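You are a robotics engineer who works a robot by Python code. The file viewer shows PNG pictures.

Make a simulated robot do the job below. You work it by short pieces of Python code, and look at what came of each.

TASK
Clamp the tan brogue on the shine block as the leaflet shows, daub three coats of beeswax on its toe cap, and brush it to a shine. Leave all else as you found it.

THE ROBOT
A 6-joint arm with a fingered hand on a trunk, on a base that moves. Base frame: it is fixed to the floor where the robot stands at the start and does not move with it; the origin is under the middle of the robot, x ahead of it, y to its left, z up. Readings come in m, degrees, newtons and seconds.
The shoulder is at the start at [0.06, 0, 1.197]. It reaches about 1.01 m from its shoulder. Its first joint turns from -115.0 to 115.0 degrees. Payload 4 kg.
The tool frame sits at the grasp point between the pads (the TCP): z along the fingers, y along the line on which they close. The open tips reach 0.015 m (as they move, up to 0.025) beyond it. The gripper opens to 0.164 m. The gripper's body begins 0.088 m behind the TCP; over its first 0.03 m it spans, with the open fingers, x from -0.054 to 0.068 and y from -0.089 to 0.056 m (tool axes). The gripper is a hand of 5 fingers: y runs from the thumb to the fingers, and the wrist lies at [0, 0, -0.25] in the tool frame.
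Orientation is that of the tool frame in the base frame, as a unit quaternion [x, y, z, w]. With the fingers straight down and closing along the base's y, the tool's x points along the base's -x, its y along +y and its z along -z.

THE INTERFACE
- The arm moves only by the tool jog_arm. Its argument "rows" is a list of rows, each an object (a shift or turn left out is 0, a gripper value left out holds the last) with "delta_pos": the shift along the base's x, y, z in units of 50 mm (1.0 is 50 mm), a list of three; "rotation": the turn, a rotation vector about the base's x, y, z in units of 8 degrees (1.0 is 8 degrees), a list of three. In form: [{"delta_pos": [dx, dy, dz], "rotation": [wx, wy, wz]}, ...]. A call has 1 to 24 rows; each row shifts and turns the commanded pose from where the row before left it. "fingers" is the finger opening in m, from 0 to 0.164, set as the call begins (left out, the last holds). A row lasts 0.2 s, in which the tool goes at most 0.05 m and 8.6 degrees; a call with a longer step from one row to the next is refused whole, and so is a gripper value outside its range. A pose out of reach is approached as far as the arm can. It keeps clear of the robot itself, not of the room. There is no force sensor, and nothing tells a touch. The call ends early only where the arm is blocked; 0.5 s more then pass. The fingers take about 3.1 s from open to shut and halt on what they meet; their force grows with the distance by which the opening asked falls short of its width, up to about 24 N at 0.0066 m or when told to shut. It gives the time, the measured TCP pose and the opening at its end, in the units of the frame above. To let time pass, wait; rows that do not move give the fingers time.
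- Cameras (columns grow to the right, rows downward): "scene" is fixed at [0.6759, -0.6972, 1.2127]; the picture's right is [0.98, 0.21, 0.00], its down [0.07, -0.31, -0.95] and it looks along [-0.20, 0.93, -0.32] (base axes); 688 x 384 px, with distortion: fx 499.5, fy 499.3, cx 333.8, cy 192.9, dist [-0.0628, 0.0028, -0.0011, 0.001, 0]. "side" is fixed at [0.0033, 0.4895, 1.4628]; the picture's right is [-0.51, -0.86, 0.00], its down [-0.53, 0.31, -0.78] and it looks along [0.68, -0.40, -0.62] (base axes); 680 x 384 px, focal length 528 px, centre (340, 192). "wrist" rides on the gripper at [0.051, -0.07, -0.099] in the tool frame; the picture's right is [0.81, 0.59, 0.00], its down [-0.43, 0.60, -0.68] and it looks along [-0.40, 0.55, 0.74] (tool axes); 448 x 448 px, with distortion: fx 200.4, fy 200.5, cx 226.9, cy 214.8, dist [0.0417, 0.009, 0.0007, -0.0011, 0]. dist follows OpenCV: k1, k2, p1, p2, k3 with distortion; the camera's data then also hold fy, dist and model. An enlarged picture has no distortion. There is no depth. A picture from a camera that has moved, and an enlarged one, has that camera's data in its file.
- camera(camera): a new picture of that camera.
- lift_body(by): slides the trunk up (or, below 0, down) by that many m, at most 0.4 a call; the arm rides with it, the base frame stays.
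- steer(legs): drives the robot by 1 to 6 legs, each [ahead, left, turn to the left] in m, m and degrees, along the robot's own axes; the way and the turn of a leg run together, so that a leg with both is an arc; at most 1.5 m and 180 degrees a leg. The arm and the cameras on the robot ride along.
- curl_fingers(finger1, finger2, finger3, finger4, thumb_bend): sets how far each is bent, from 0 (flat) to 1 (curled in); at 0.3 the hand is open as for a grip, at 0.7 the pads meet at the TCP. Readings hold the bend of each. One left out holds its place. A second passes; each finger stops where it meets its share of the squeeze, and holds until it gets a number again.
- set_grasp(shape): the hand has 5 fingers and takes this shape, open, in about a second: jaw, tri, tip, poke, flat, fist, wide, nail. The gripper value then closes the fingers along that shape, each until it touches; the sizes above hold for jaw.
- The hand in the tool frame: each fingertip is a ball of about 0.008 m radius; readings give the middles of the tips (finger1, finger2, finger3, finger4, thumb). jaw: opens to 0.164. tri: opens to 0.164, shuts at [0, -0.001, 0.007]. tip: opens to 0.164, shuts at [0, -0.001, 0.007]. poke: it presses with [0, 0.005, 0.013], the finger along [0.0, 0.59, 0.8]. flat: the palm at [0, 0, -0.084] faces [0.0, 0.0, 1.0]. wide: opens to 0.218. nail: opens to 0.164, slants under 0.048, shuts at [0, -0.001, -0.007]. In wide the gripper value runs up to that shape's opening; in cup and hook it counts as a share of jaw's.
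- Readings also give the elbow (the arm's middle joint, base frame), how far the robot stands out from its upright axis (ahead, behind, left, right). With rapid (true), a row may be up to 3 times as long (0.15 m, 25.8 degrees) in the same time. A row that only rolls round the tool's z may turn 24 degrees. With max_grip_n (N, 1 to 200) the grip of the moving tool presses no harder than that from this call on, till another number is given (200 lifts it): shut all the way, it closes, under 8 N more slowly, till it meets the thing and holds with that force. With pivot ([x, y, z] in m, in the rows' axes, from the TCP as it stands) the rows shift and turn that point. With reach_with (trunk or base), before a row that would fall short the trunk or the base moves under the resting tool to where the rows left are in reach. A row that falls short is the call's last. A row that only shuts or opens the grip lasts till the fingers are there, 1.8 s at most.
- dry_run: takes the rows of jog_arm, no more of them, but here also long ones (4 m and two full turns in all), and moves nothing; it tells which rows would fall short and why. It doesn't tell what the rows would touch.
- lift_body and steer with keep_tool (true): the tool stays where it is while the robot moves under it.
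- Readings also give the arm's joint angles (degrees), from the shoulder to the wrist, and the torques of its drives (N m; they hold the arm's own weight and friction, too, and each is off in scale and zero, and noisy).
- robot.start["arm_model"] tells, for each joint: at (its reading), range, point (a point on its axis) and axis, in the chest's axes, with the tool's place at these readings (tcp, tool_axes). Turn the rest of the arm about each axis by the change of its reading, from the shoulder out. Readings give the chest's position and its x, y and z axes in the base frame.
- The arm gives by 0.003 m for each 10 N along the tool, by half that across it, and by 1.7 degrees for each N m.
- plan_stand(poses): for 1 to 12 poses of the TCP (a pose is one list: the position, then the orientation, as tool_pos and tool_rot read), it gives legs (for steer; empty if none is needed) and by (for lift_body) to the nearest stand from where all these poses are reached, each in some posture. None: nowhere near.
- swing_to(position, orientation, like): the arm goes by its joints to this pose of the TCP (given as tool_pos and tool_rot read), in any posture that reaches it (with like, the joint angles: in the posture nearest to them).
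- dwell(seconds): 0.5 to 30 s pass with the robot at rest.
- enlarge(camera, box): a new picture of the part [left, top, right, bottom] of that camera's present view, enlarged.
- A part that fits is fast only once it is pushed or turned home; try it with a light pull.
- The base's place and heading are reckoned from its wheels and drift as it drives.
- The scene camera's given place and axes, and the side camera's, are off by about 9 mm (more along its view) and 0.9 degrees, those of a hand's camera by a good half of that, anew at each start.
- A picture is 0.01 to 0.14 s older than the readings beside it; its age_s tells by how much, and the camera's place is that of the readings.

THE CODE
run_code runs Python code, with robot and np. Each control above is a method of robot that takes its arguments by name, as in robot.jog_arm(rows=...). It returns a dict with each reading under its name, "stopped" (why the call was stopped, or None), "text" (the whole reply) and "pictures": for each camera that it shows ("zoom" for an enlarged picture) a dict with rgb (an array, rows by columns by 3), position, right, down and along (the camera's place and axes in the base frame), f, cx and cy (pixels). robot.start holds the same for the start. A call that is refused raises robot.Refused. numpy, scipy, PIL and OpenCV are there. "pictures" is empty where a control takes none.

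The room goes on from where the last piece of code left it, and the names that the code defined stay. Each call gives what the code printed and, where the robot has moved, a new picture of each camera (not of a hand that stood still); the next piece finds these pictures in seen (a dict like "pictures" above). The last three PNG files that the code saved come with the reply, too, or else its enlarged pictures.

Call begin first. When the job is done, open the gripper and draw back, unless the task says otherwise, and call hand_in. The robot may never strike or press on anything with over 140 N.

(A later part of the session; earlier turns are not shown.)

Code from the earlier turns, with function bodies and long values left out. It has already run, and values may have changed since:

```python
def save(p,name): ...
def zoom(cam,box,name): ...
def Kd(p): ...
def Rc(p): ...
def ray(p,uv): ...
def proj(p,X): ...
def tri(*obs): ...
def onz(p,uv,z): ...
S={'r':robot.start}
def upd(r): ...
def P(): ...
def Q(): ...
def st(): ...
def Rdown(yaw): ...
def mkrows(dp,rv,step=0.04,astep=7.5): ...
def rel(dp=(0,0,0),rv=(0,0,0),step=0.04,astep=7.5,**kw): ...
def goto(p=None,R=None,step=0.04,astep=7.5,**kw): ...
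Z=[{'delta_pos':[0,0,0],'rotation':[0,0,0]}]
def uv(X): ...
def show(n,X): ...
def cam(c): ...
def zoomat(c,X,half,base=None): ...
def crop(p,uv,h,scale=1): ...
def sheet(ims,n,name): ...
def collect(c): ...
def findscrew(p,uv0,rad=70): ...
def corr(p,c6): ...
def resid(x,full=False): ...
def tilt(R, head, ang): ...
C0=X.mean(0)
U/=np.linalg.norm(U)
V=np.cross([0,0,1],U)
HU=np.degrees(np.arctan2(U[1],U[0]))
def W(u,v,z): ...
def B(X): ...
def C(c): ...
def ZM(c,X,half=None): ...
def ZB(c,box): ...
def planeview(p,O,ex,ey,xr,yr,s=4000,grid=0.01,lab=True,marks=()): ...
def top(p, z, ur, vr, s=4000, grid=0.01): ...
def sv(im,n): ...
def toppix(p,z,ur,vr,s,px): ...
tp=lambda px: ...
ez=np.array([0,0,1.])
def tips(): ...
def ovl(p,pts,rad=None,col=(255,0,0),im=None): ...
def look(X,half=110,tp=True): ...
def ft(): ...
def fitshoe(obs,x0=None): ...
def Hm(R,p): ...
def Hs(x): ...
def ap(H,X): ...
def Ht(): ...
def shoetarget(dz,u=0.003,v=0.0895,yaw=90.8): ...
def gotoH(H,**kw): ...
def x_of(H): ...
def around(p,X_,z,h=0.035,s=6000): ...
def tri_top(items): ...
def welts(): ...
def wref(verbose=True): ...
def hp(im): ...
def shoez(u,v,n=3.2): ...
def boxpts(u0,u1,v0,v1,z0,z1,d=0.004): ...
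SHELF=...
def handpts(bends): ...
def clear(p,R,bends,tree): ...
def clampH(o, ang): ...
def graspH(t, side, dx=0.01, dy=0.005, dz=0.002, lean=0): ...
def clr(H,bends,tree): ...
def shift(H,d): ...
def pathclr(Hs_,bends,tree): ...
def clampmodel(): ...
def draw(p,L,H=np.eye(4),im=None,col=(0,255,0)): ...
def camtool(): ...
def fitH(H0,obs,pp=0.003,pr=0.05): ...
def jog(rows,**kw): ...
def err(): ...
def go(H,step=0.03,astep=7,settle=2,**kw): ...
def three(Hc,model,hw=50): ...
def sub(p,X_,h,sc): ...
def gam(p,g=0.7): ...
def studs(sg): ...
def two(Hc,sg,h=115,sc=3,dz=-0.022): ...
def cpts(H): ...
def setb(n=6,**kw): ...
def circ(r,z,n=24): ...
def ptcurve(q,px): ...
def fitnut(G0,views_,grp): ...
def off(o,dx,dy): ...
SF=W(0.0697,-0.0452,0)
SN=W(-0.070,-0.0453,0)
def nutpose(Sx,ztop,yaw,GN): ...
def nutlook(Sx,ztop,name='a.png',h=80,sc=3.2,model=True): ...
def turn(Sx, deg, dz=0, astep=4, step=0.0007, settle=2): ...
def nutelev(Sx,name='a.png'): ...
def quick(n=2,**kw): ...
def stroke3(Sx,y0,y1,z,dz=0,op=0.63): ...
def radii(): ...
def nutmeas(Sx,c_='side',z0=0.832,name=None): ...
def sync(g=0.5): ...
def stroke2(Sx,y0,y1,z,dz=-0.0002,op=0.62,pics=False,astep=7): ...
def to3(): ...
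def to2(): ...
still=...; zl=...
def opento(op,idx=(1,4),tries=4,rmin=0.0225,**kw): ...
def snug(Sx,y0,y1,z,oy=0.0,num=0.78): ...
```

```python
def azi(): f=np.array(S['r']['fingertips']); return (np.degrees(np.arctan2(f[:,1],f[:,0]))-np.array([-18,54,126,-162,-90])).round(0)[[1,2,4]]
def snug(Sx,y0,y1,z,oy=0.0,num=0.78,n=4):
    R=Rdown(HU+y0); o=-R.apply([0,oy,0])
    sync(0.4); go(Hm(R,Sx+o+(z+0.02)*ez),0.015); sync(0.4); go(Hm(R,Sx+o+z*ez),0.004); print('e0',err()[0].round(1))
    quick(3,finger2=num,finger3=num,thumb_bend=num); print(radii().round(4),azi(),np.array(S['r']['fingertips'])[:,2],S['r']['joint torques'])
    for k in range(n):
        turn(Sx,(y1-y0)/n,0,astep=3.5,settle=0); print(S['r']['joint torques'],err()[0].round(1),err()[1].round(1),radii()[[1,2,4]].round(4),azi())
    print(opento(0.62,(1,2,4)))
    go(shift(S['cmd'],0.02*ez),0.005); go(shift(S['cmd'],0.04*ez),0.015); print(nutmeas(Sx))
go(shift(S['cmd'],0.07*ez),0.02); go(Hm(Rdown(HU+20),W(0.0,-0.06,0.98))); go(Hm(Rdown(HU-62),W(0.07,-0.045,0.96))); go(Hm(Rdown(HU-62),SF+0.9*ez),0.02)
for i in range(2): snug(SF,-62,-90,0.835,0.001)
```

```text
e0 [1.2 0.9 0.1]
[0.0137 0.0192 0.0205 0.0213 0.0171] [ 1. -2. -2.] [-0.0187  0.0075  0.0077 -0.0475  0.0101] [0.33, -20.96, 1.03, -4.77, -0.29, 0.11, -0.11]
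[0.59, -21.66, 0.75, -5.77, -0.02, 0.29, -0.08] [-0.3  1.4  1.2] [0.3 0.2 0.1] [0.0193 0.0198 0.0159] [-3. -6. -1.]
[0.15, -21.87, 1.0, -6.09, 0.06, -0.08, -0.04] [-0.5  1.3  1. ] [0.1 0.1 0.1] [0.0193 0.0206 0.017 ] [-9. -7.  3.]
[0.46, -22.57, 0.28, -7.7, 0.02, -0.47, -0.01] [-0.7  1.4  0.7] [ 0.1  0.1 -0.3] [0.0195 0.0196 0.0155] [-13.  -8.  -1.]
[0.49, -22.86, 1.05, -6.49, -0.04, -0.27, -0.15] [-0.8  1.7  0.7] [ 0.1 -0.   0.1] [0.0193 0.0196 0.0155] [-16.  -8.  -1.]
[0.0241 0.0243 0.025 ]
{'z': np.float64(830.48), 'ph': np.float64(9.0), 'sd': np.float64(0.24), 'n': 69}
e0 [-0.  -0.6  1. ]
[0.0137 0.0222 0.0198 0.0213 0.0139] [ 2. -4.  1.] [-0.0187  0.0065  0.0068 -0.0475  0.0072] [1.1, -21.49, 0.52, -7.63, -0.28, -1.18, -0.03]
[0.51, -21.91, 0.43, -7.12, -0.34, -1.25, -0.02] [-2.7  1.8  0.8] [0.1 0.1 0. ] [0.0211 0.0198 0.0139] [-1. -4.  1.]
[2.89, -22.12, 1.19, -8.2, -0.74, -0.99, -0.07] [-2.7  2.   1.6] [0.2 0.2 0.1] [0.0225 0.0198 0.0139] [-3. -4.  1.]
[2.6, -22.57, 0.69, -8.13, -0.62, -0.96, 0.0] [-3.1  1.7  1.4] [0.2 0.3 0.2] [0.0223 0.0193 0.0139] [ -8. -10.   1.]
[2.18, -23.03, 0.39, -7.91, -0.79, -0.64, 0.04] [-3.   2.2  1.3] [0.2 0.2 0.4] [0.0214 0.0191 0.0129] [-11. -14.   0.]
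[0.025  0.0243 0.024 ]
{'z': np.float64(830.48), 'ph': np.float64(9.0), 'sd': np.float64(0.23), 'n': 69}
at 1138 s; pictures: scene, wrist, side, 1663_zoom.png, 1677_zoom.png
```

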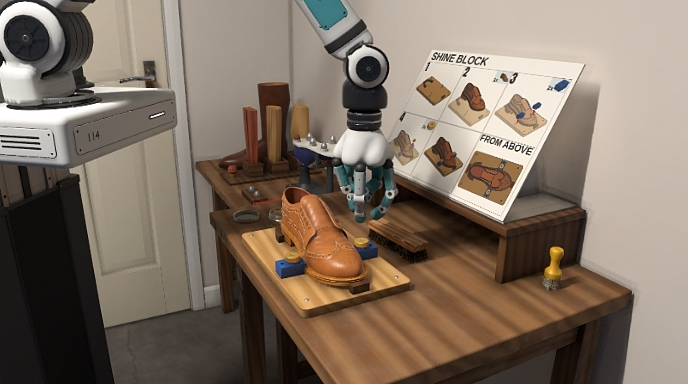

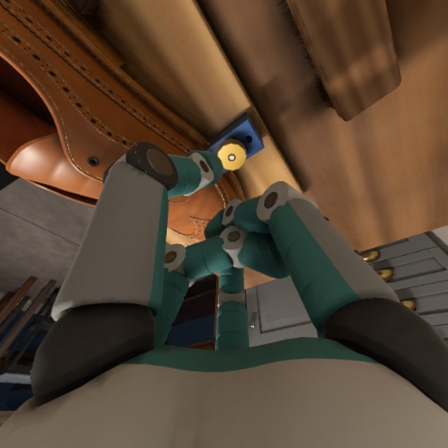

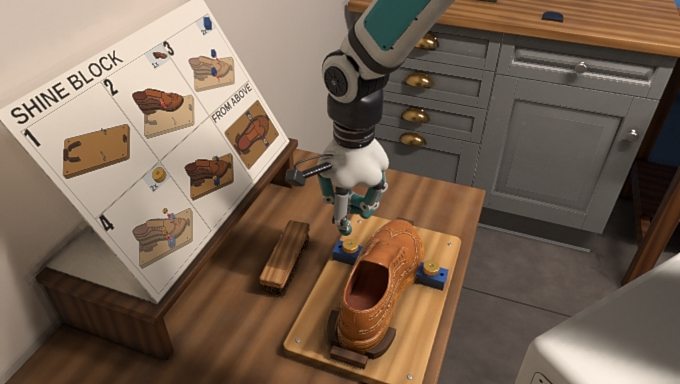

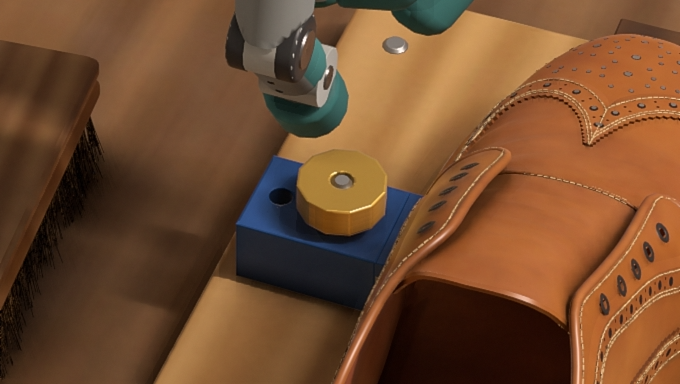

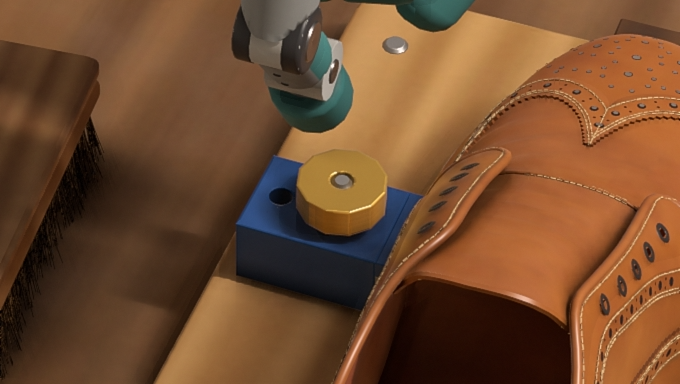

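```python
go(shift(S['cmd'],0.03*ez),0.015); to2(); jog(Z,max_grip_n=20)
def firm(Sx,y0,y1,z,n=6,num=0.76):
    R=Rdown(HU+y0)
    sync(0.4); go(Hm(R,Sx+(z+0.02)*ez),0.015); sync(0.4); go(Hm(R,Sx+z*ez),0.004); print('e0',err()[0].round(1))
    quick(3,finger2=num,thumb_bend=num); print(radii().round(4),azi(),np.array(S['r']['fingertips'])[:,2],S['r']['joint torques'])
    for k in range(n):
        turn(Sx,(y1-y0)/n,0,astep=4.5,settle=0); print(S['r']['joint torques'],err()[0].round(1),err()[1].round(1),radii()[[1,4]].round(4),azi())
    print(opento(0.62,(1,4)))
    go(shift(S['cmd'],0.02*ez),0.005); go(shift(S['cmd'],0.04*ez),0.015); print(nutmeas(Sx))
firm(SF,-70,-148,0.835)
nutelev(SF)
```

```text
w 0.0235 bend [0.55, 0.62, 0.82, 1.0, 0.62]
[[ 0.0369 -0.0122  0.0065]
 [ 0.0136  0.02    0.007 ]
 [ 0.0059 -0.0086 -0.0124]
 [ 0.0203  0.0064 -0.0469]
 [ 0.     -0.0244  0.007 ]]
e0 [-0.   0.3  0. ]
[0.0389 0.0207 0.0104 0.0213 0.015 ] [   5. -182.    3.] [ 0.0065  0.0091 -0.0124 -0.0469  0.0104] [2.9, -19.72, 0.87, -6.54, -0.9, -0.66, -0.14]
[2.98, -20.27, 0.38, -6.86, -0.69, -0.81, -0.08] [-0.2  2.4  2.7] [ 0.  -0.3  0. ] [0.0204 0.015 ] [  -7. -182.    3.]
[4.69, -20.15, 0.6, -6.65, -0.75, -0.77, 0.06] [-0.3  2.7  2.6] [-0.3 -0.   0.1] [0.0206 0.015 ] [ -17. -182.    3.]
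[5.26, -19.17, 0.36, -4.21, -1.2, 0.63, -0.01] [3.  3.1 1.7] [-0.1 -0.1  0.1] [0.0185 0.015 ] [ -13. -182.    3.]
[5.66, -20.76, 0.65, -4.64, -1.35, 0.57, 0.09] [2.6 2.3 2. ] [ 0.3 -0.2  0.3] [0.02  0.015] [ -23. -182.    3.]
[6.05, -20.65, 0.21, -6.81, -1.28, -1.17, 0.08] [-1.   4.6  0.6] [0.5 0.2 0.9] [0.0228 0.016 ] [ -10. -182.   -2.]
[9.03, -22.95, 0.38, -10.09, -1.81, -2.74, 0.48] [-2.4  7.5  3.4] [0.9 0.  1.2] [0.0257 0.0175] [ -21. -182.   -1.]
[0.0246 0.027 ]
{'z': np.float64(830.48), 'ph': np.float64(8.0), 'sd': np.float64(0.24), 'n': 67}
at 1172 s; pictures: scene, wrist, side, a.png
```

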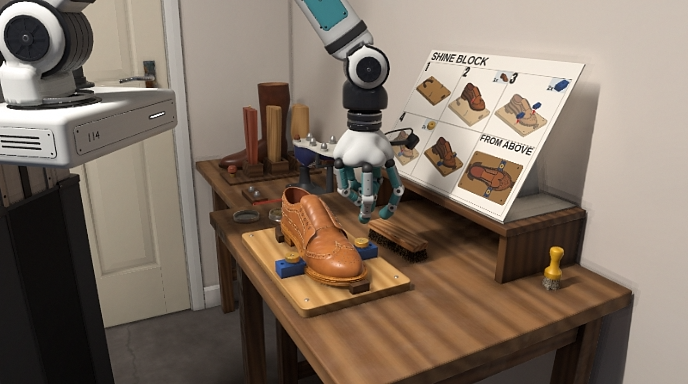

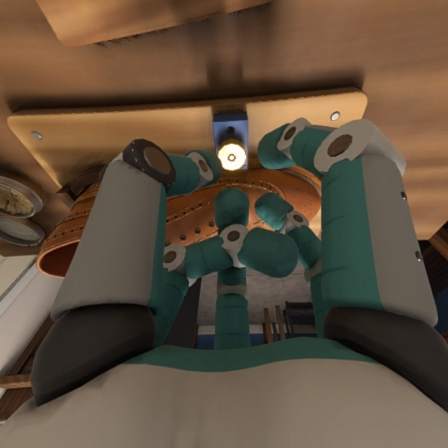

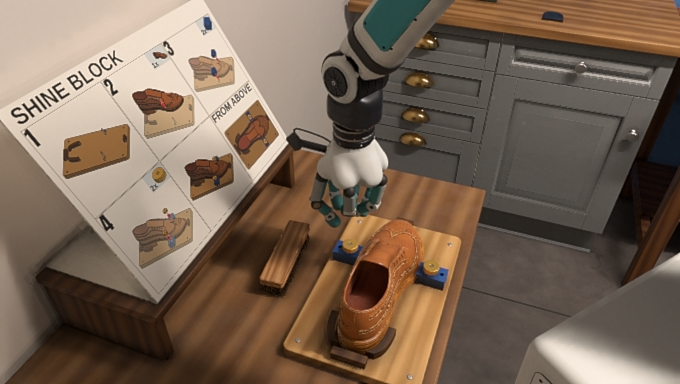

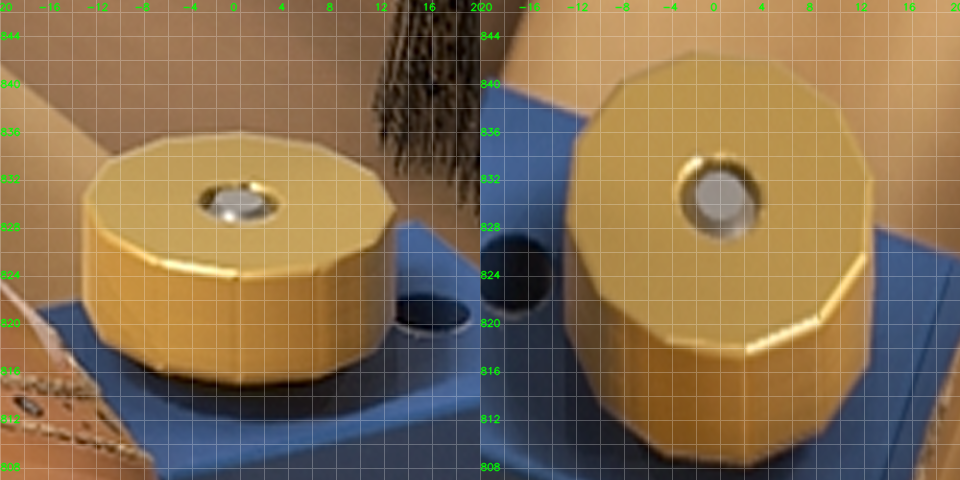

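```python
go(shift(S['cmd'],0.07*ez),0.02); go(Hm(Rdown(HU-20),W(0.03,-0.06,0.98))); go(Hm(Rdown(HU+112),W(-0.07,-0.045,0.97))); go(Hm(Rdown(HU+112),SN+0.9*ez),0.02)
firm(SN,112,38,0.835)
nutelev(SN)
```

```text
e0 [-0.3  1.1  0.7]
[0.0389 0.0193 0.0104 0.0213 0.0147] [   3. -182.   -1.] [ 0.0065  0.0085 -0.0124 -0.0469  0.0103] [-2.28, -15.09, 0.16, -1.91, 0.34, 0.91, -0.1]
[-2.21, -15.06, 0.52, -0.92, 0.42, 1.09, -0.04] [ 3.4 -1.7  1.5] [-0.3 -0.2  0.2] [0.0192 0.0147] [  -7. -182.   -1.]
[-3.07, -15.5, 0.71, -2.14, 0.62, 0.65, 0.05] [ 0.9 -3.2  1.3] [-0.2  0.1  0.3] [0.0195 0.0147] [ -12. -182.   -1.]
[-3.4, -16.72, 0.86, -5.57, 0.63, -0.3, 0.02] [-2.1 -1.4  0.1] [-0.3  0.   0.1] [0.0185 0.0147] [ -12. -182.   -1.]
[-4.08, -17.39, 0.44, -4.96, 0.59, -0.16, 0.07] [-0.7 -1.9  0.4] [ 0.  -0.2  0.1] [0.0186 0.0147] [ -17. -182.   -1.]
[-3.53, -16.83, 0.06, -2.4, 0.99, 0.58, 0.25] [ 0.1 -4.5  1.4] [-0.3 -0.4  0.5] [0.0213 0.0147] [ -25. -182.   -1.]
[-5.18, -13.49, 0.74, 0.08, 1.65, 1.79, 0.51] [ 3.1 -5.   2.2] [-0.7 -0.3  1.3] [0.0226 0.017 ] [ -28. -182.    0.]
[0.0239 0.0272]
{'z': np.float64(830.43), 'ph': np.float64(13.0), 'sd': np.float64(0.55), 'n': 57}
at 1200 s; pictures: scene, wrist, side, a.png
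```

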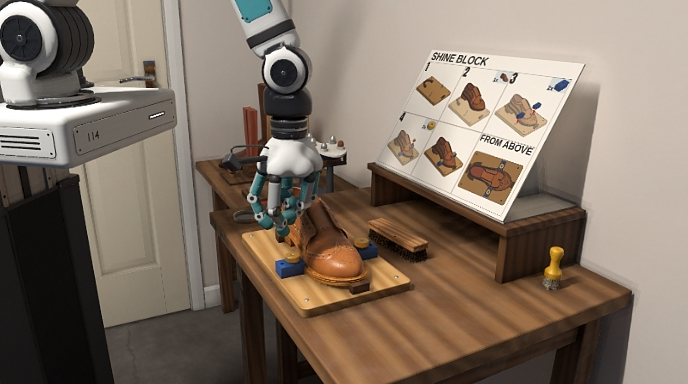

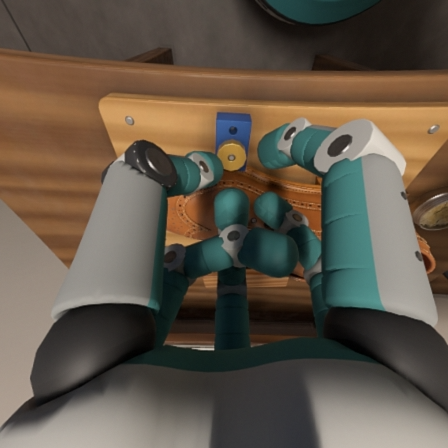

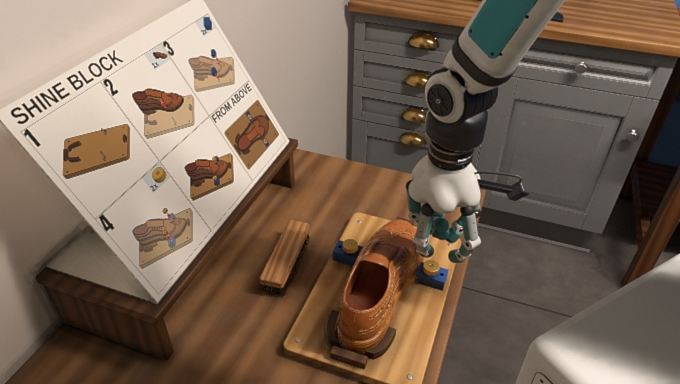

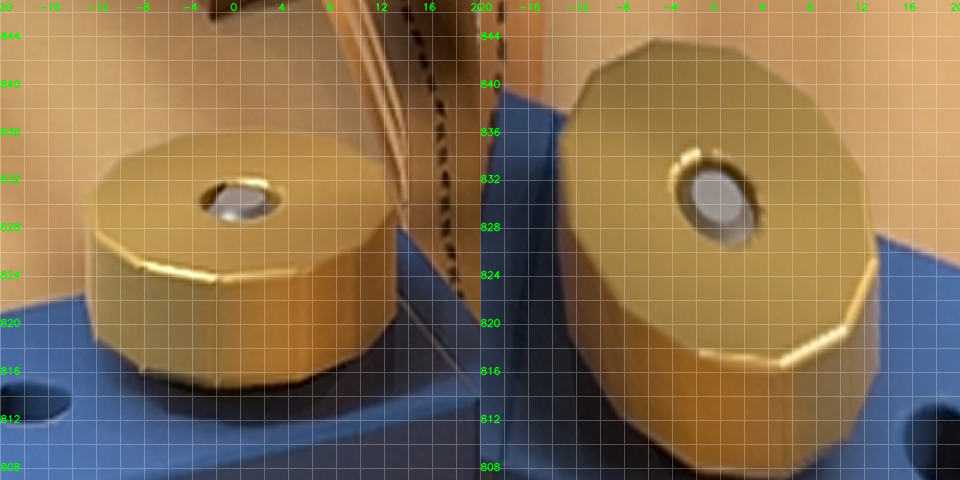

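```python
go(shift(S['cmd'],0.12*ez),0.03); 
setb(10,finger3=0.4,finger1=0.3,finger2=0.3,thumb_bend=0.3); setb(10,finger3=0.3,finger4=0.3); upd(robot.set_grasp(shape='wide')); upd(robot.dwell(seconds=1)); ft()
go(Hm(Rdown(76),W(0.0,-0.09,1.0))); sync()
REF={}
REF['scene0']=ZM('scene',W(0,-0.11,0.835)); REF['side0']=ZM('side',W(0,-0.11,0.835)); REF['wrist0']=ZM('wrist',W(0,-0.11,0.835),50); HVIEW=S['cmd'].copy()
go(Hm(Rdown(76),W(0.06,0.24,1.0))); sync()
wt=ZM('wrist',W(0.01,0.24,0.79),60); sv(top(wt,0.80,(-0.05,0.07),(0.18,0.30),6000),'a.png')
sheet([REF['scene0']['rgb'],REF['wrist0']['rgb']],2,'b.png')
sv(ZM('scene',W(0.01,0.24,0.79))['rgb'],'c.png')
```

```text
w 0.2177 bend [0.0, 0.0, 0.0, 0.0, 0.0]
[[ 0.1132 -0.0366 -0.0125]
 [ 0.0691  0.095  -0.0112]
 [-0.0696  0.0951 -0.0113]
 [-0.1127 -0.0376 -0.0114]
 [ 0.0008 -0.1167 -0.0125]]
at 1218 s; pictures: scene, wrist, side, a.png, b.png, c.png
```

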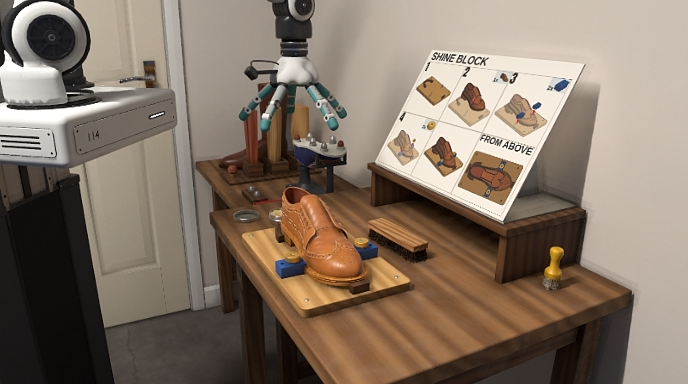

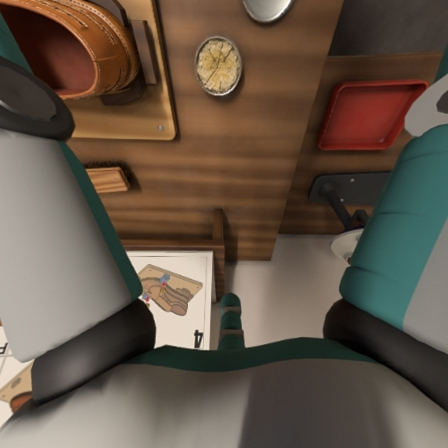

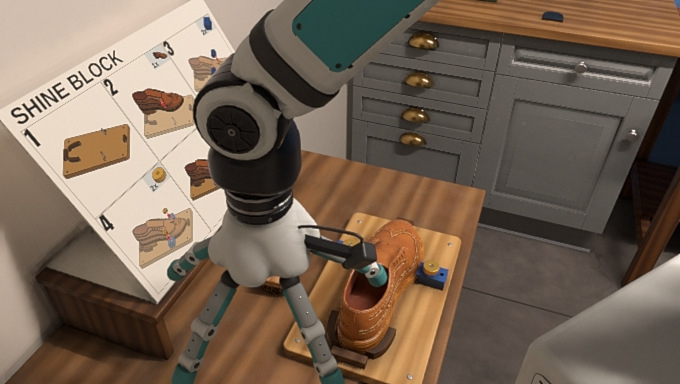

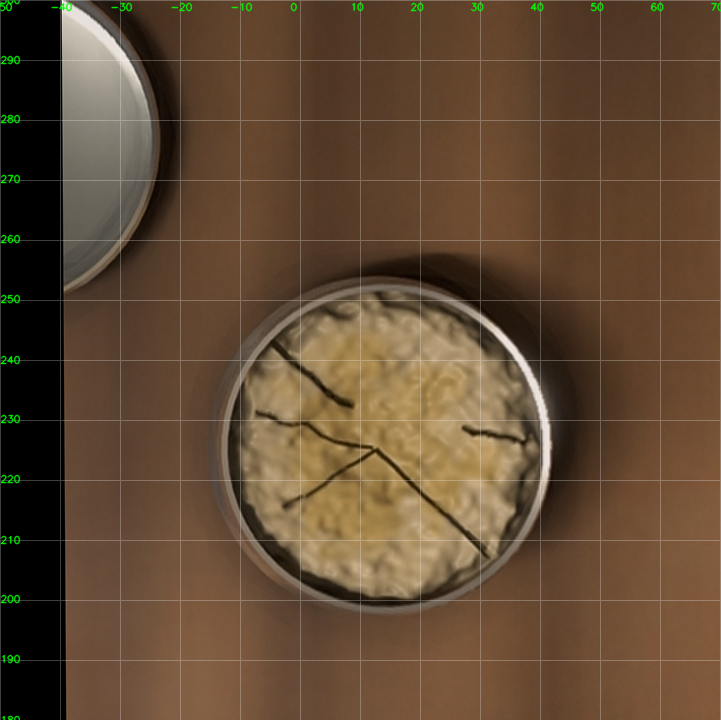

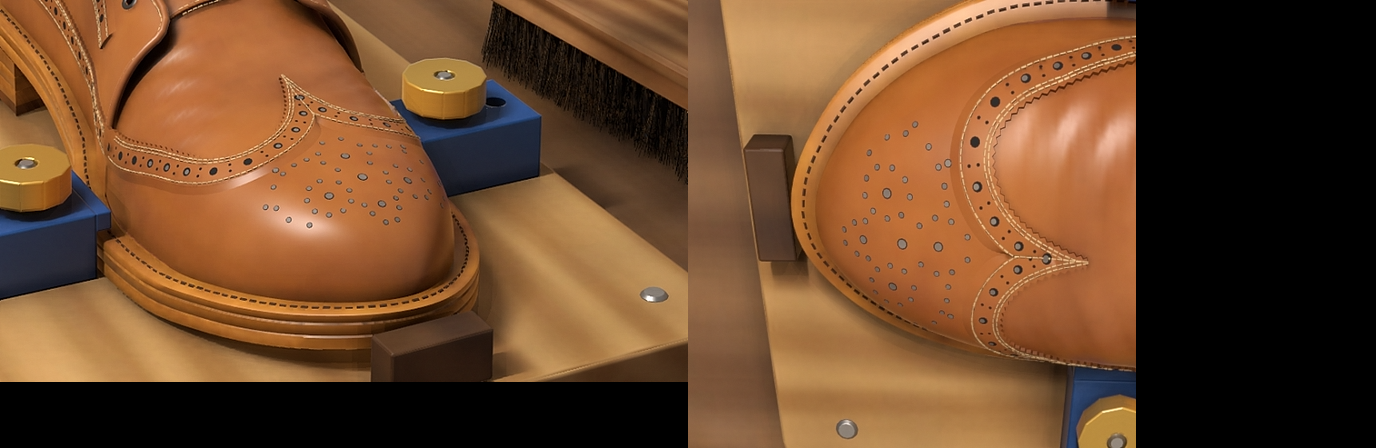

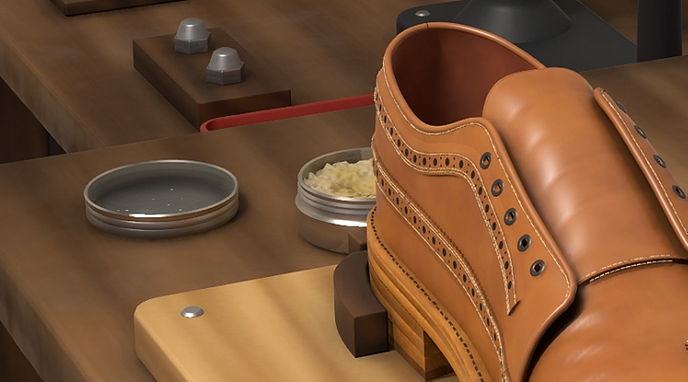

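```python
go(Hm(Rdown(76),W(0.0,0.22,1.10))); sync()
go(Hm(tilt(Rdown(76),HU,25),W(0.0,0.0,1.05))); sync(); st()
sv(ZB('wrist',[100,60,360,320])['rgb'],'a.png')
sv(ZB('scene',[360,150,600,290])['rgb'],'b.png')
sv(ZB('scene',[190,70,380,210])['rgb'],'c.png')
```

```text
t 1221.4 pos [0.4738, 0.1349, 1.0493] rot [0.118, 0.969, 0.155, 0.152] w 0.2177 j [-11.5, -0.4, 0.0, 138.2, 30.9, 22.4, -91.3] bend [0.0, 0.0, 0.0, 0.0, 0.0]
at 1221 s; pictures: scene, wrist, side, a.png, b.png, c.png
```

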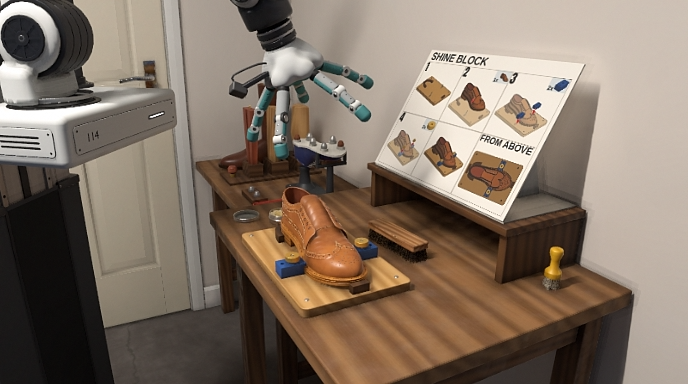

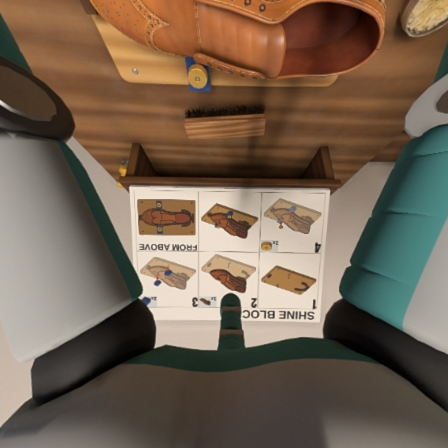

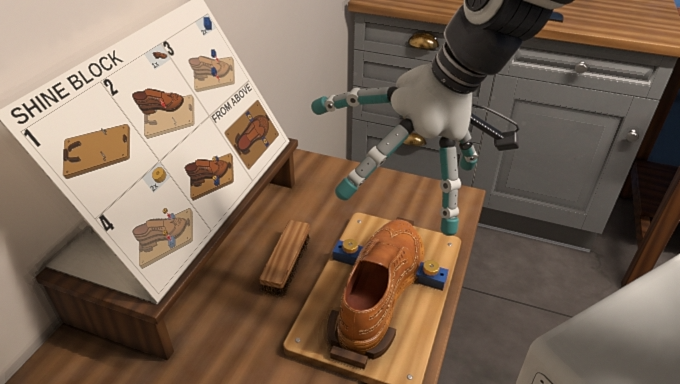

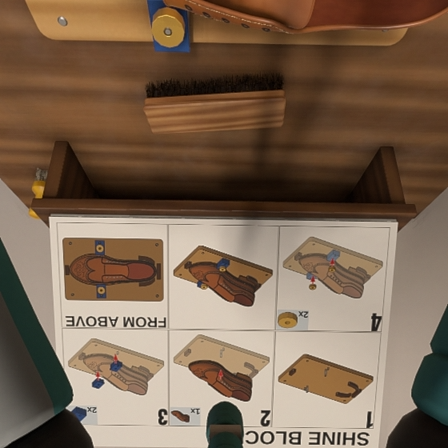

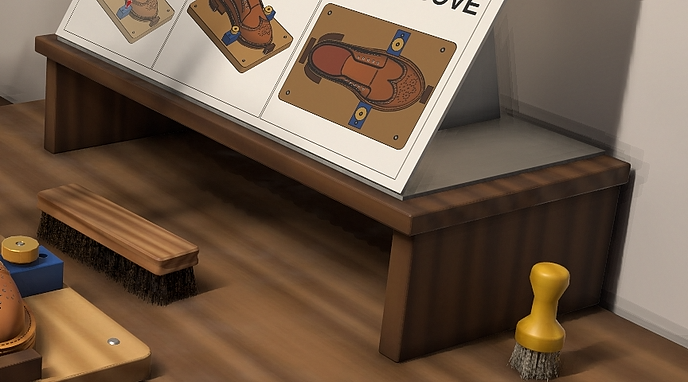

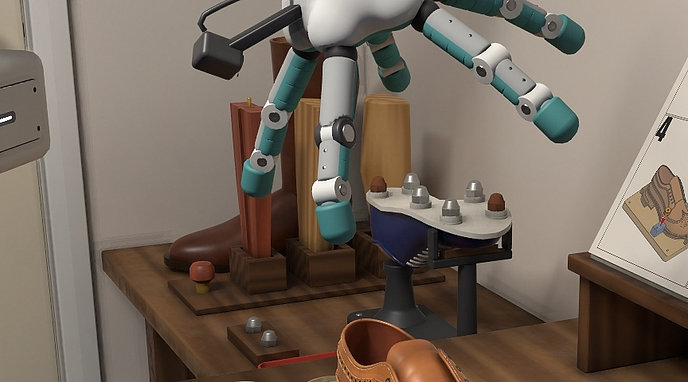

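```python
go(Hm(Rdown(76),W(0.0,-0.28,1.05))); upd(robot.set_grasp(shape='jaw')); upd(robot.dwell(seconds=1))
Rv=tilt(Rdown(76+32),HU+32,25)
go(Hm(Rv,W(0.02,-0.29,0.97))); go(Hm(Rv,W(0.02,-0.29,0.88)),0.02); sync(); st()
w=ZM('wrist',W(0.33,-0.02,0.80),100); print(B(w['position'])); sv(gam(w,0.55)['rgb'][::-1,::-1],'a.png')
wd1=ZM('wrist',W(0.325,-0.272,0.82),40); sv(wd1['rgb'][::-1,::-1],'b.png')
```

```text
t 1229.8 pos [0.6707, -0.0769, 0.8798] rot [-0.153, 0.964, 0.193, 0.103] w 0.1633 j [17.2, 52.2, 0.0, 85.9, 35.7, 46.9, -151.2] bend [0.3, 0.3, 0.3, 0.3, 0.29]
[-0.0796 -0.3547  0.9351]
at 1230 s; pictures: scene, wrist, side, a.png, b.png
```

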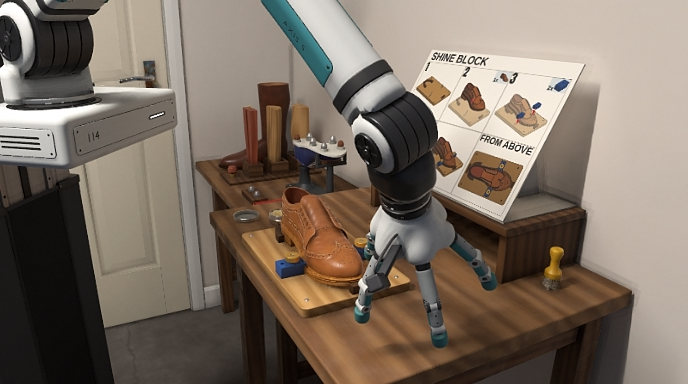

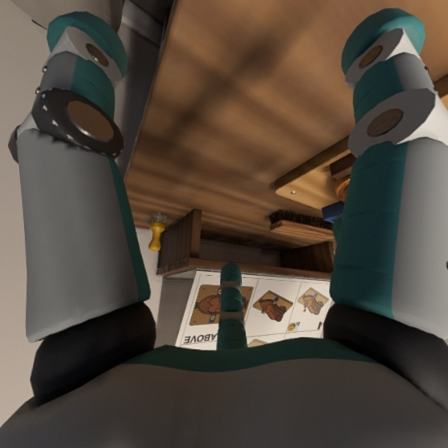

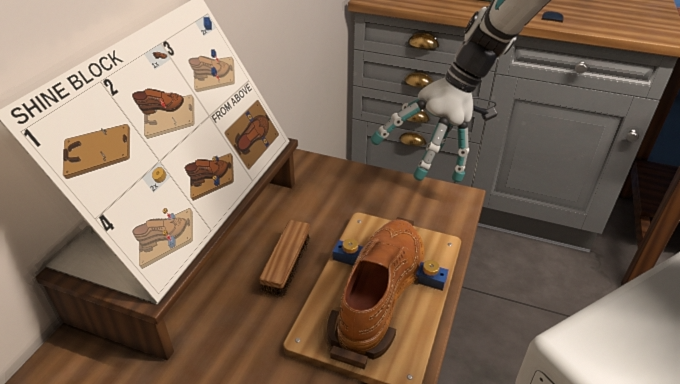

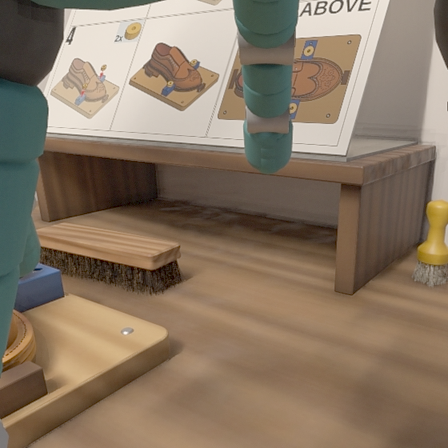

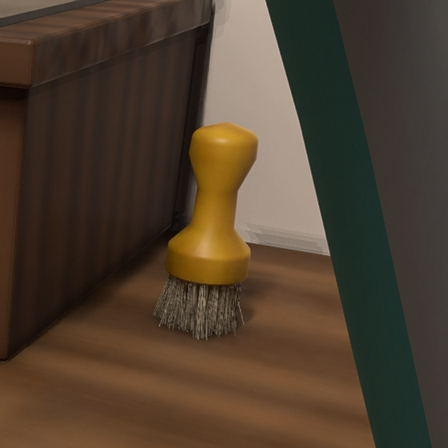

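```python
sd1=ZM('scene',W(0.325,-0.272,0.82))
X_,e=tri((wd1,(447-225,447-128)),(sd1,proj(sd1,W(0.325,-0.272,0.86))[0]))
im1=planeview(sd1,W(0.325,-0.272,0),np.array(sd1['right']),ez,(-0.04,0.04),(0.765,0.875),6000,0.005)
im2=planeview(wd1,W(0.325,-0.272,0),-np.array(wd1['right']),ez,(-0.04,0.04),(0.765,0.875),6000,0.005)
sheet([im1,im2],2,'a.png'); print(B(C0+sd1['right']),B(C0-wd1['right']),B(wd1['position']))
go(Hm(Rv,W(0.02,-0.29,1.05))); upd(robot.set_grasp(shape='wide'))
go(Hm(Rdown(76),W(0.02,-0.25,1.2))); go(Hm(tilt(Rdown(-15),-51,20),W(0.02,-0.25,1.25))); sync(); st()
sv(gam(ZB('wrist',[70,50,390,370]))['rgb'][::-1,::-1],'b.png')
go(Hm(Rdown(76),W(0.0,0.0,1.22))); go(Hm(tilt(Rdown(160),124,10),W(0.05,0.25,1.25))); sync(); st()
sv(gam(ZB('wrist',[70,30,390,350]))['rgb'][::-1,::-1],'c.png')
```

```text
[ 0.8913 -0.4534  0.803 ] [ 0.5351 -0.8447  0.8069] [-0.0796 -0.3547  0.9351]
t 1238.3 pos [0.6479, -0.0452, 1.2509] rot [0.782, 0.599, 0.005, 0.173] w 0.217 j [-2.1, 14.7, 0.0, 86.6, -17.2, 67.2, 22.4] bend [0.07, 0.0, 0.0, 0.05, 0.0]
t 1245.0 pos [0.352, 0.3603, 1.2506] rot [-0.57, 0.817, 0.086, -0.001] w 0.217 j [-45.5, 1.7, 0.0, 101.0, 10.1, 75.7, -116.7] bend [0.07, 0.0, 0.0, 0.05, 0.0]
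at 1245 s; pictures: scene, wrist, side, a.png, b.png, c.png
```

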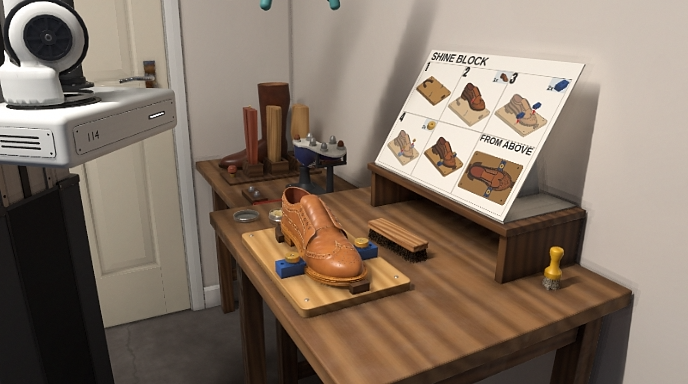

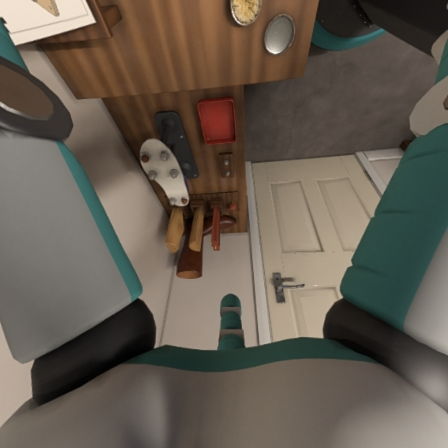

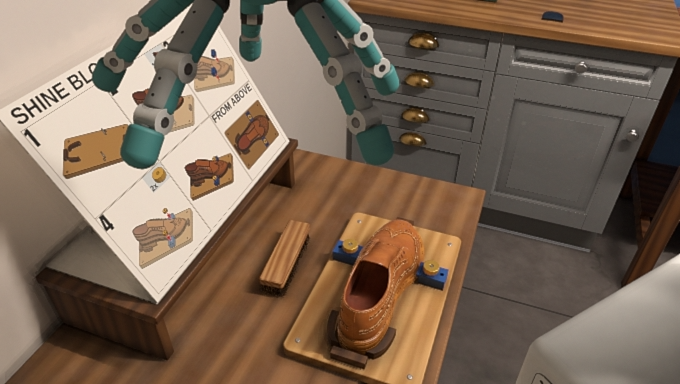

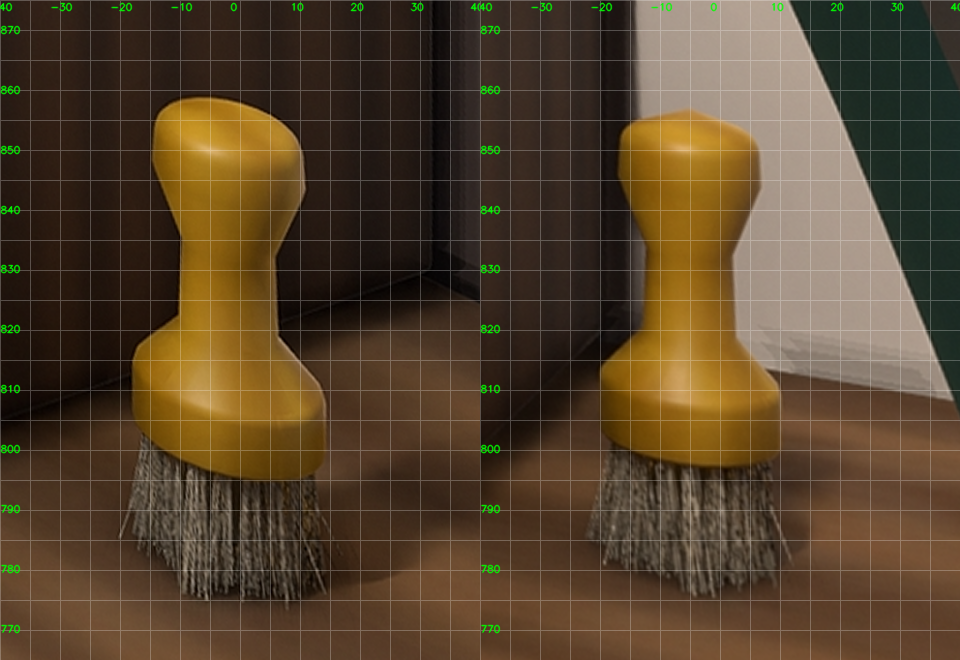

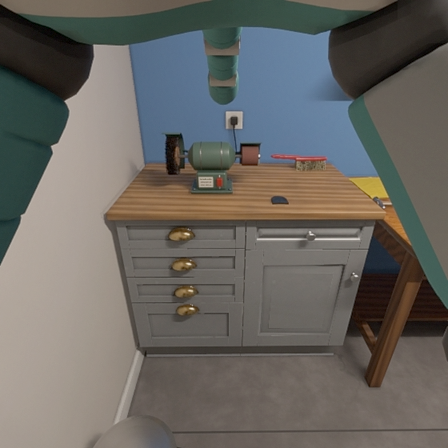

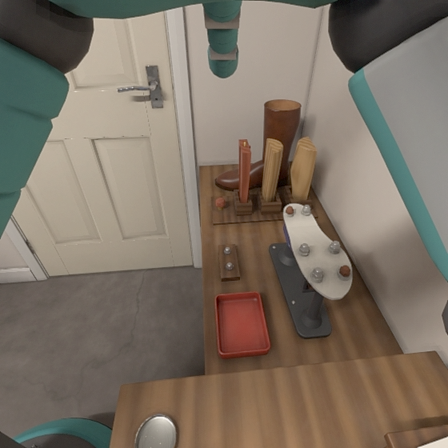

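```python
go(Hm(Rdown(76),W(0.0,0.0,1.15))); sync()
D0=W(0.330,-0.266,0)
SH=np.array([0.06,0,1.197])
res=[]
bj=[.585]*5
for hd in range(-180,-95,10):
  for t in (30,35,40,45,50,55,60):
    for yaw in range(-180,180,12):
        R=tilt(Rdown(HU+yaw),HU+hd+180,t); p=D0+0.847*ez-R.apply([0,0,0.009])
        wr=p-R.apply([0,0,0.25]); d=np.linalg.norm(wr-SH); dh=np.linalg.norm((wr-SH)[:2])
        if dh>0.75: break
        c=clear(p,R,bj,SHELF); c3=clear(p,R,[.87,.585,.585,1,.585],SHELF)
        res.append((hd,t,yaw,round(d,3),round(dh,3),round(c.min()),round(c3.min())))
res=np.array(res)
for hd in range(-180,-95,10):
  for t in (30,35,40,45,50,55,60):
    r_=res[(res[:,0]==hd)&(res[:,1]==t)]
    if len(r_) and r_[:,6].max()>2: print(r_[r_[:,5].argmax()],r_[r_[:,6].argmax()])
```

```text
at 1248 s; pictures: scene, wrist, side
```

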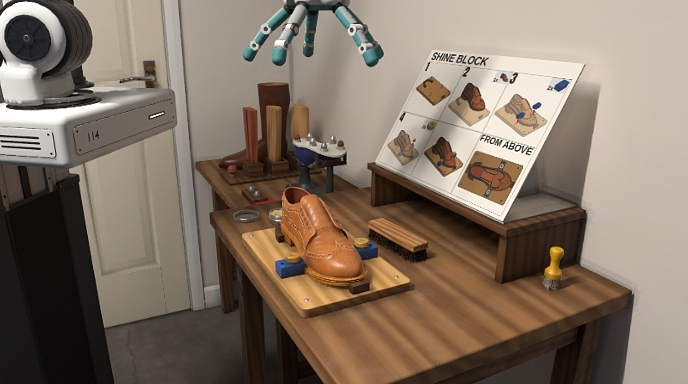

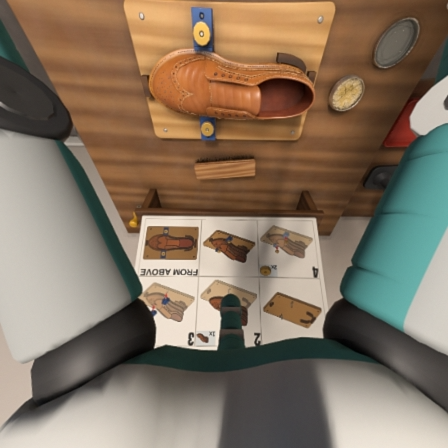

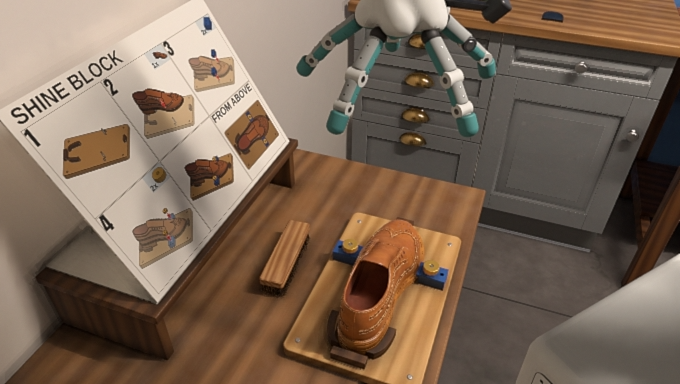

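```python
res=[]
for hd in range(-160,-85,15):
  for t in (25,35,45,60,75,85):
    best=[]
    for yaw in range(-180,180,12):
        R=tilt(Rdown(HU+yaw),HU+hd+180,t); p=D0+0.847*ez-R.apply([0,0,0.009])
        wr=p-R.apply([0,0,0.25]); d=np.linalg.norm(wr-SH); dh=np.linalg.norm((wr-SH)[:2])
        c=clear(p,R,[.6]*5,SHELF); c3=clear(p,R,[.87,.6,.6,1,.6],SHELF)
        best.append((yaw,round(c.min()),round(c3.min())))
    best=np.array(best); print(hd,t,'d',round(d,3),round(dh,3),'five',best[best[:,1].argmax()][[0,1]],'three',best[best[:,2].argmax()][[0,2]])
print(S['r']['text'])
```

```text
-160 25 d 0.791 0.783 five [-180   -9] three [-168   -3]
-160 35 d 0.774 0.761 five [-168   -9] three [-168   -3]
-160 45 d 0.762 0.744 five [-132   -9] three [-180    1]
-160 60 d 0.757 0.725 five [-120   -8] three [-168    2]
-160 75 d 0.767 0.713 five [-120   -6] three [-144    7]
-160 85 d 0.782 0.71 five [-120   -6] three [-144   12]
-145 25 d 0.816 0.808 five [-180   -9] three [-168    2]
-145 35 d 0.809 0.797 five [-180   -9] three [-168    6]
-145 45 d 0.806 0.788 five [-120   -7] three [-168    9]
-145 60 d 0.811 0.78 five [-120    0] three [-156   14]
-145 75 d 0.826 0.776 five [-180    0] three [-144   16]
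-145 85 d 0.841 0.775 five [-180    2] three [-144   17]
-130 25 d 0.844 0.836 five [-144   -8] three [-168    7]
-130 35 d 0.847 0.835 five [-120   -6] three [-168   13]
-130 45 d 0.853 0.836 five [-120   -1] three [-156   16]
-130 60 d 0.867 0.839 five [-120    6] three [-156   18]
-130 75 d 0.888 0.841 five [-180   10] three [-144   19]
-130 85 d 0.904 0.842 five [-180   10] three [-132   20]
-115 25 d 0.872 0.865 five [-180   -9] three [-168   10]
-115 35 d 0.885 0.874 five [-120   -4] three [-168   14]
-115 45 d 0.899 0.883 five [-120    2] three [-168   17]
-115 60 d 0.923 0.896 five [-180    7] three [-156   21]
-115 75 d 0.948 0.905 five [-180   14] three [-144   22]
-115 85 d 0.965 0.908 five [-180   18] three [-132   22]
-100 25 d 0.899 0.892 five [-180   -8] three [-168   10]
-100 35 d 0.92 0.91 five [-120   -4] three [-168   14]
-100 45 d 0.942 0.927 five [-120    3] three [-156   18]
-100 60 d 0.974 0.949 five [-120   11] three [-168   21]
-100 75 d 1.003 0.963 five [-180   16] three [-156   24]
-100 85 d 1.021 0.967 five [-180   20] three [-156   25]
t: 1248.4
tool_pos: [0.4747, 0.1353, 1.1502]
tool_rot: [0.121, 0.993, -0.001, 0.0]
width: 0.217
shape: wide
bend: [0.07, 0.0, 0.0, 0.05, 0.0]
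fingertips: [[0.1106, -0.036, -0.009], [0.07, 0.0949, -0.011], [-0.0698, 0.0966, -0.0115], [-0.1113, -0.0356, -0.0099], [-0.0004, -0.1171, -0.0126]]
joint angles: [-17.9, 2.8, 0.0, 113.9, 0.0, 63.3, -58.2]
joint torques: [0.76, -13.26, 0.48, -9.42, -0.09, 0.08, -0.14]
elbow: [0.1121, 0.0206, 1.5452]
joints allow a turn about the tool's z of: [230.0, -110.0]
trunk travel left (down, up): [-0.725, 0.265]
robot x, y, heading: [-0.0009, 0.0013, -0.2]
stands out: [0.587, 0.308, 0.308, 0.308]
chest position: [0.0013, 0.0014, 1.1966]
chest axes: [[1.0, 0.0, -0.0009], [0.0, 1.0, -0.0012], [0.0009, 0.0012, 1.0]]
at 1248 s; pictures: none, as the robot has not moved
```

```python
go(Hm(Rdown(0),np.array([0.45,-0.1,1.15]))); go(Hm(Rdown(-100),np.array([0.38,-0.3,1.15]))); sync(); st()
p=C('wrist'); im=gam(p,0.6)['rgb'].copy()
newc=-0.02*U-0.32*V
L=[circ(0.31,0.0,60)+newc]
for X_ in L[0]:
    if (X_-p['position'])@p['along']>0.1: im=ovl(p,X_,col=(0,255,0),im=im)
sv(im,'a.png')
```

```text
t 1255.3 pos [0.3811, -0.3, 1.15] rot [0.996, -0.089, -0.002, -0.003] w 0.217 j [43.3, 3.6, 0.0, 113.1, 0.1, 63.7, 56.8] bend [0.07, 0.0, 0.0, 0.05, 0.0]
at 1255 s; pictures: scene, wrist, side, a.png
```

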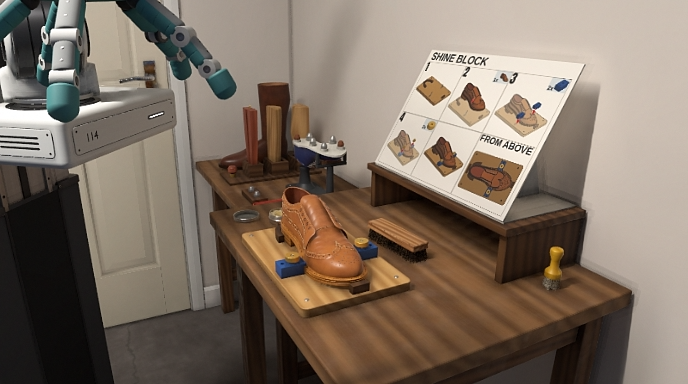

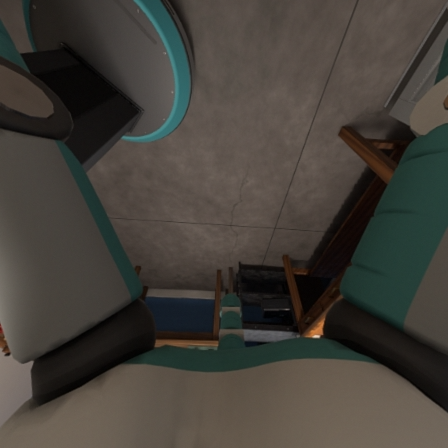

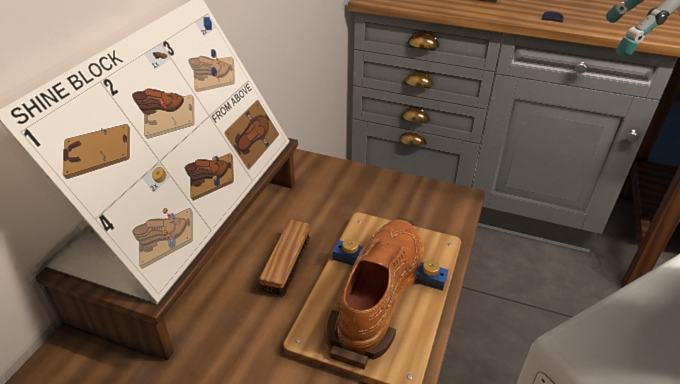

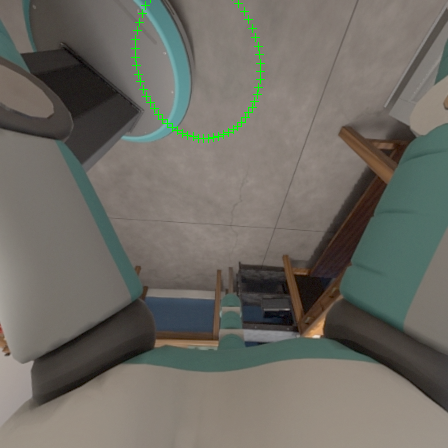

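```python
go(Hm(Rdown(0),np.array([0.45,-0.05,1.15]))); go(Hm(Rdown(76),W(0.0,0.17,1.12)))
d=-0.02*U-0.32*V; print(d)
r=upd(robot.steer(legs=[[float(d[0]),float(d[1]),0.0]])); print(r['text'])
S['cmd']=Ht()
```

```text
[ 0.1865 -0.2608 -0.    ]
t: 1264.0
tool_pos: [0.5483, 0.0097, 1.1185]
tool_rot: [0.122, 0.992, 0.001, -0.001]
width: 0.217
shape: wide
bend: [0.07, 0.0, 0.0, 0.05, 0.0]
fingertips: [[0.1106, -0.036, -0.009], [0.07, 0.0949, -0.011], [-0.0698, 0.0966, -0.0115], [-0.1113, -0.0356, -0.0099], [-0.0004, -0.1171, -0.0126]]
joint angles: [-40.9, 0.3, 0.0, 121.4, 0.2, 58.3, -34.9]
joint torques: [-0.53, -11.92, 0.85, -8.62, -0.06, 0.09, -0.05]
elbow: [0.2753, -0.2324, 1.5489]
trunk travel left (down, up): [-0.725, 0.265]
robot x, y, heading: [0.185, -0.255, 0.3]
stands out: [0.479, 0.352, 0.39, 0.315]
chest position: [0.1819, -0.2567, 1.1969]
chest axes: [[1.0, 0.0033, -0.0006], [-0.0033, 1.0, -0.0014], [0.0006, 0.0014, 1.0]]
at 1264 s; pictures: scene, wrist, side
```

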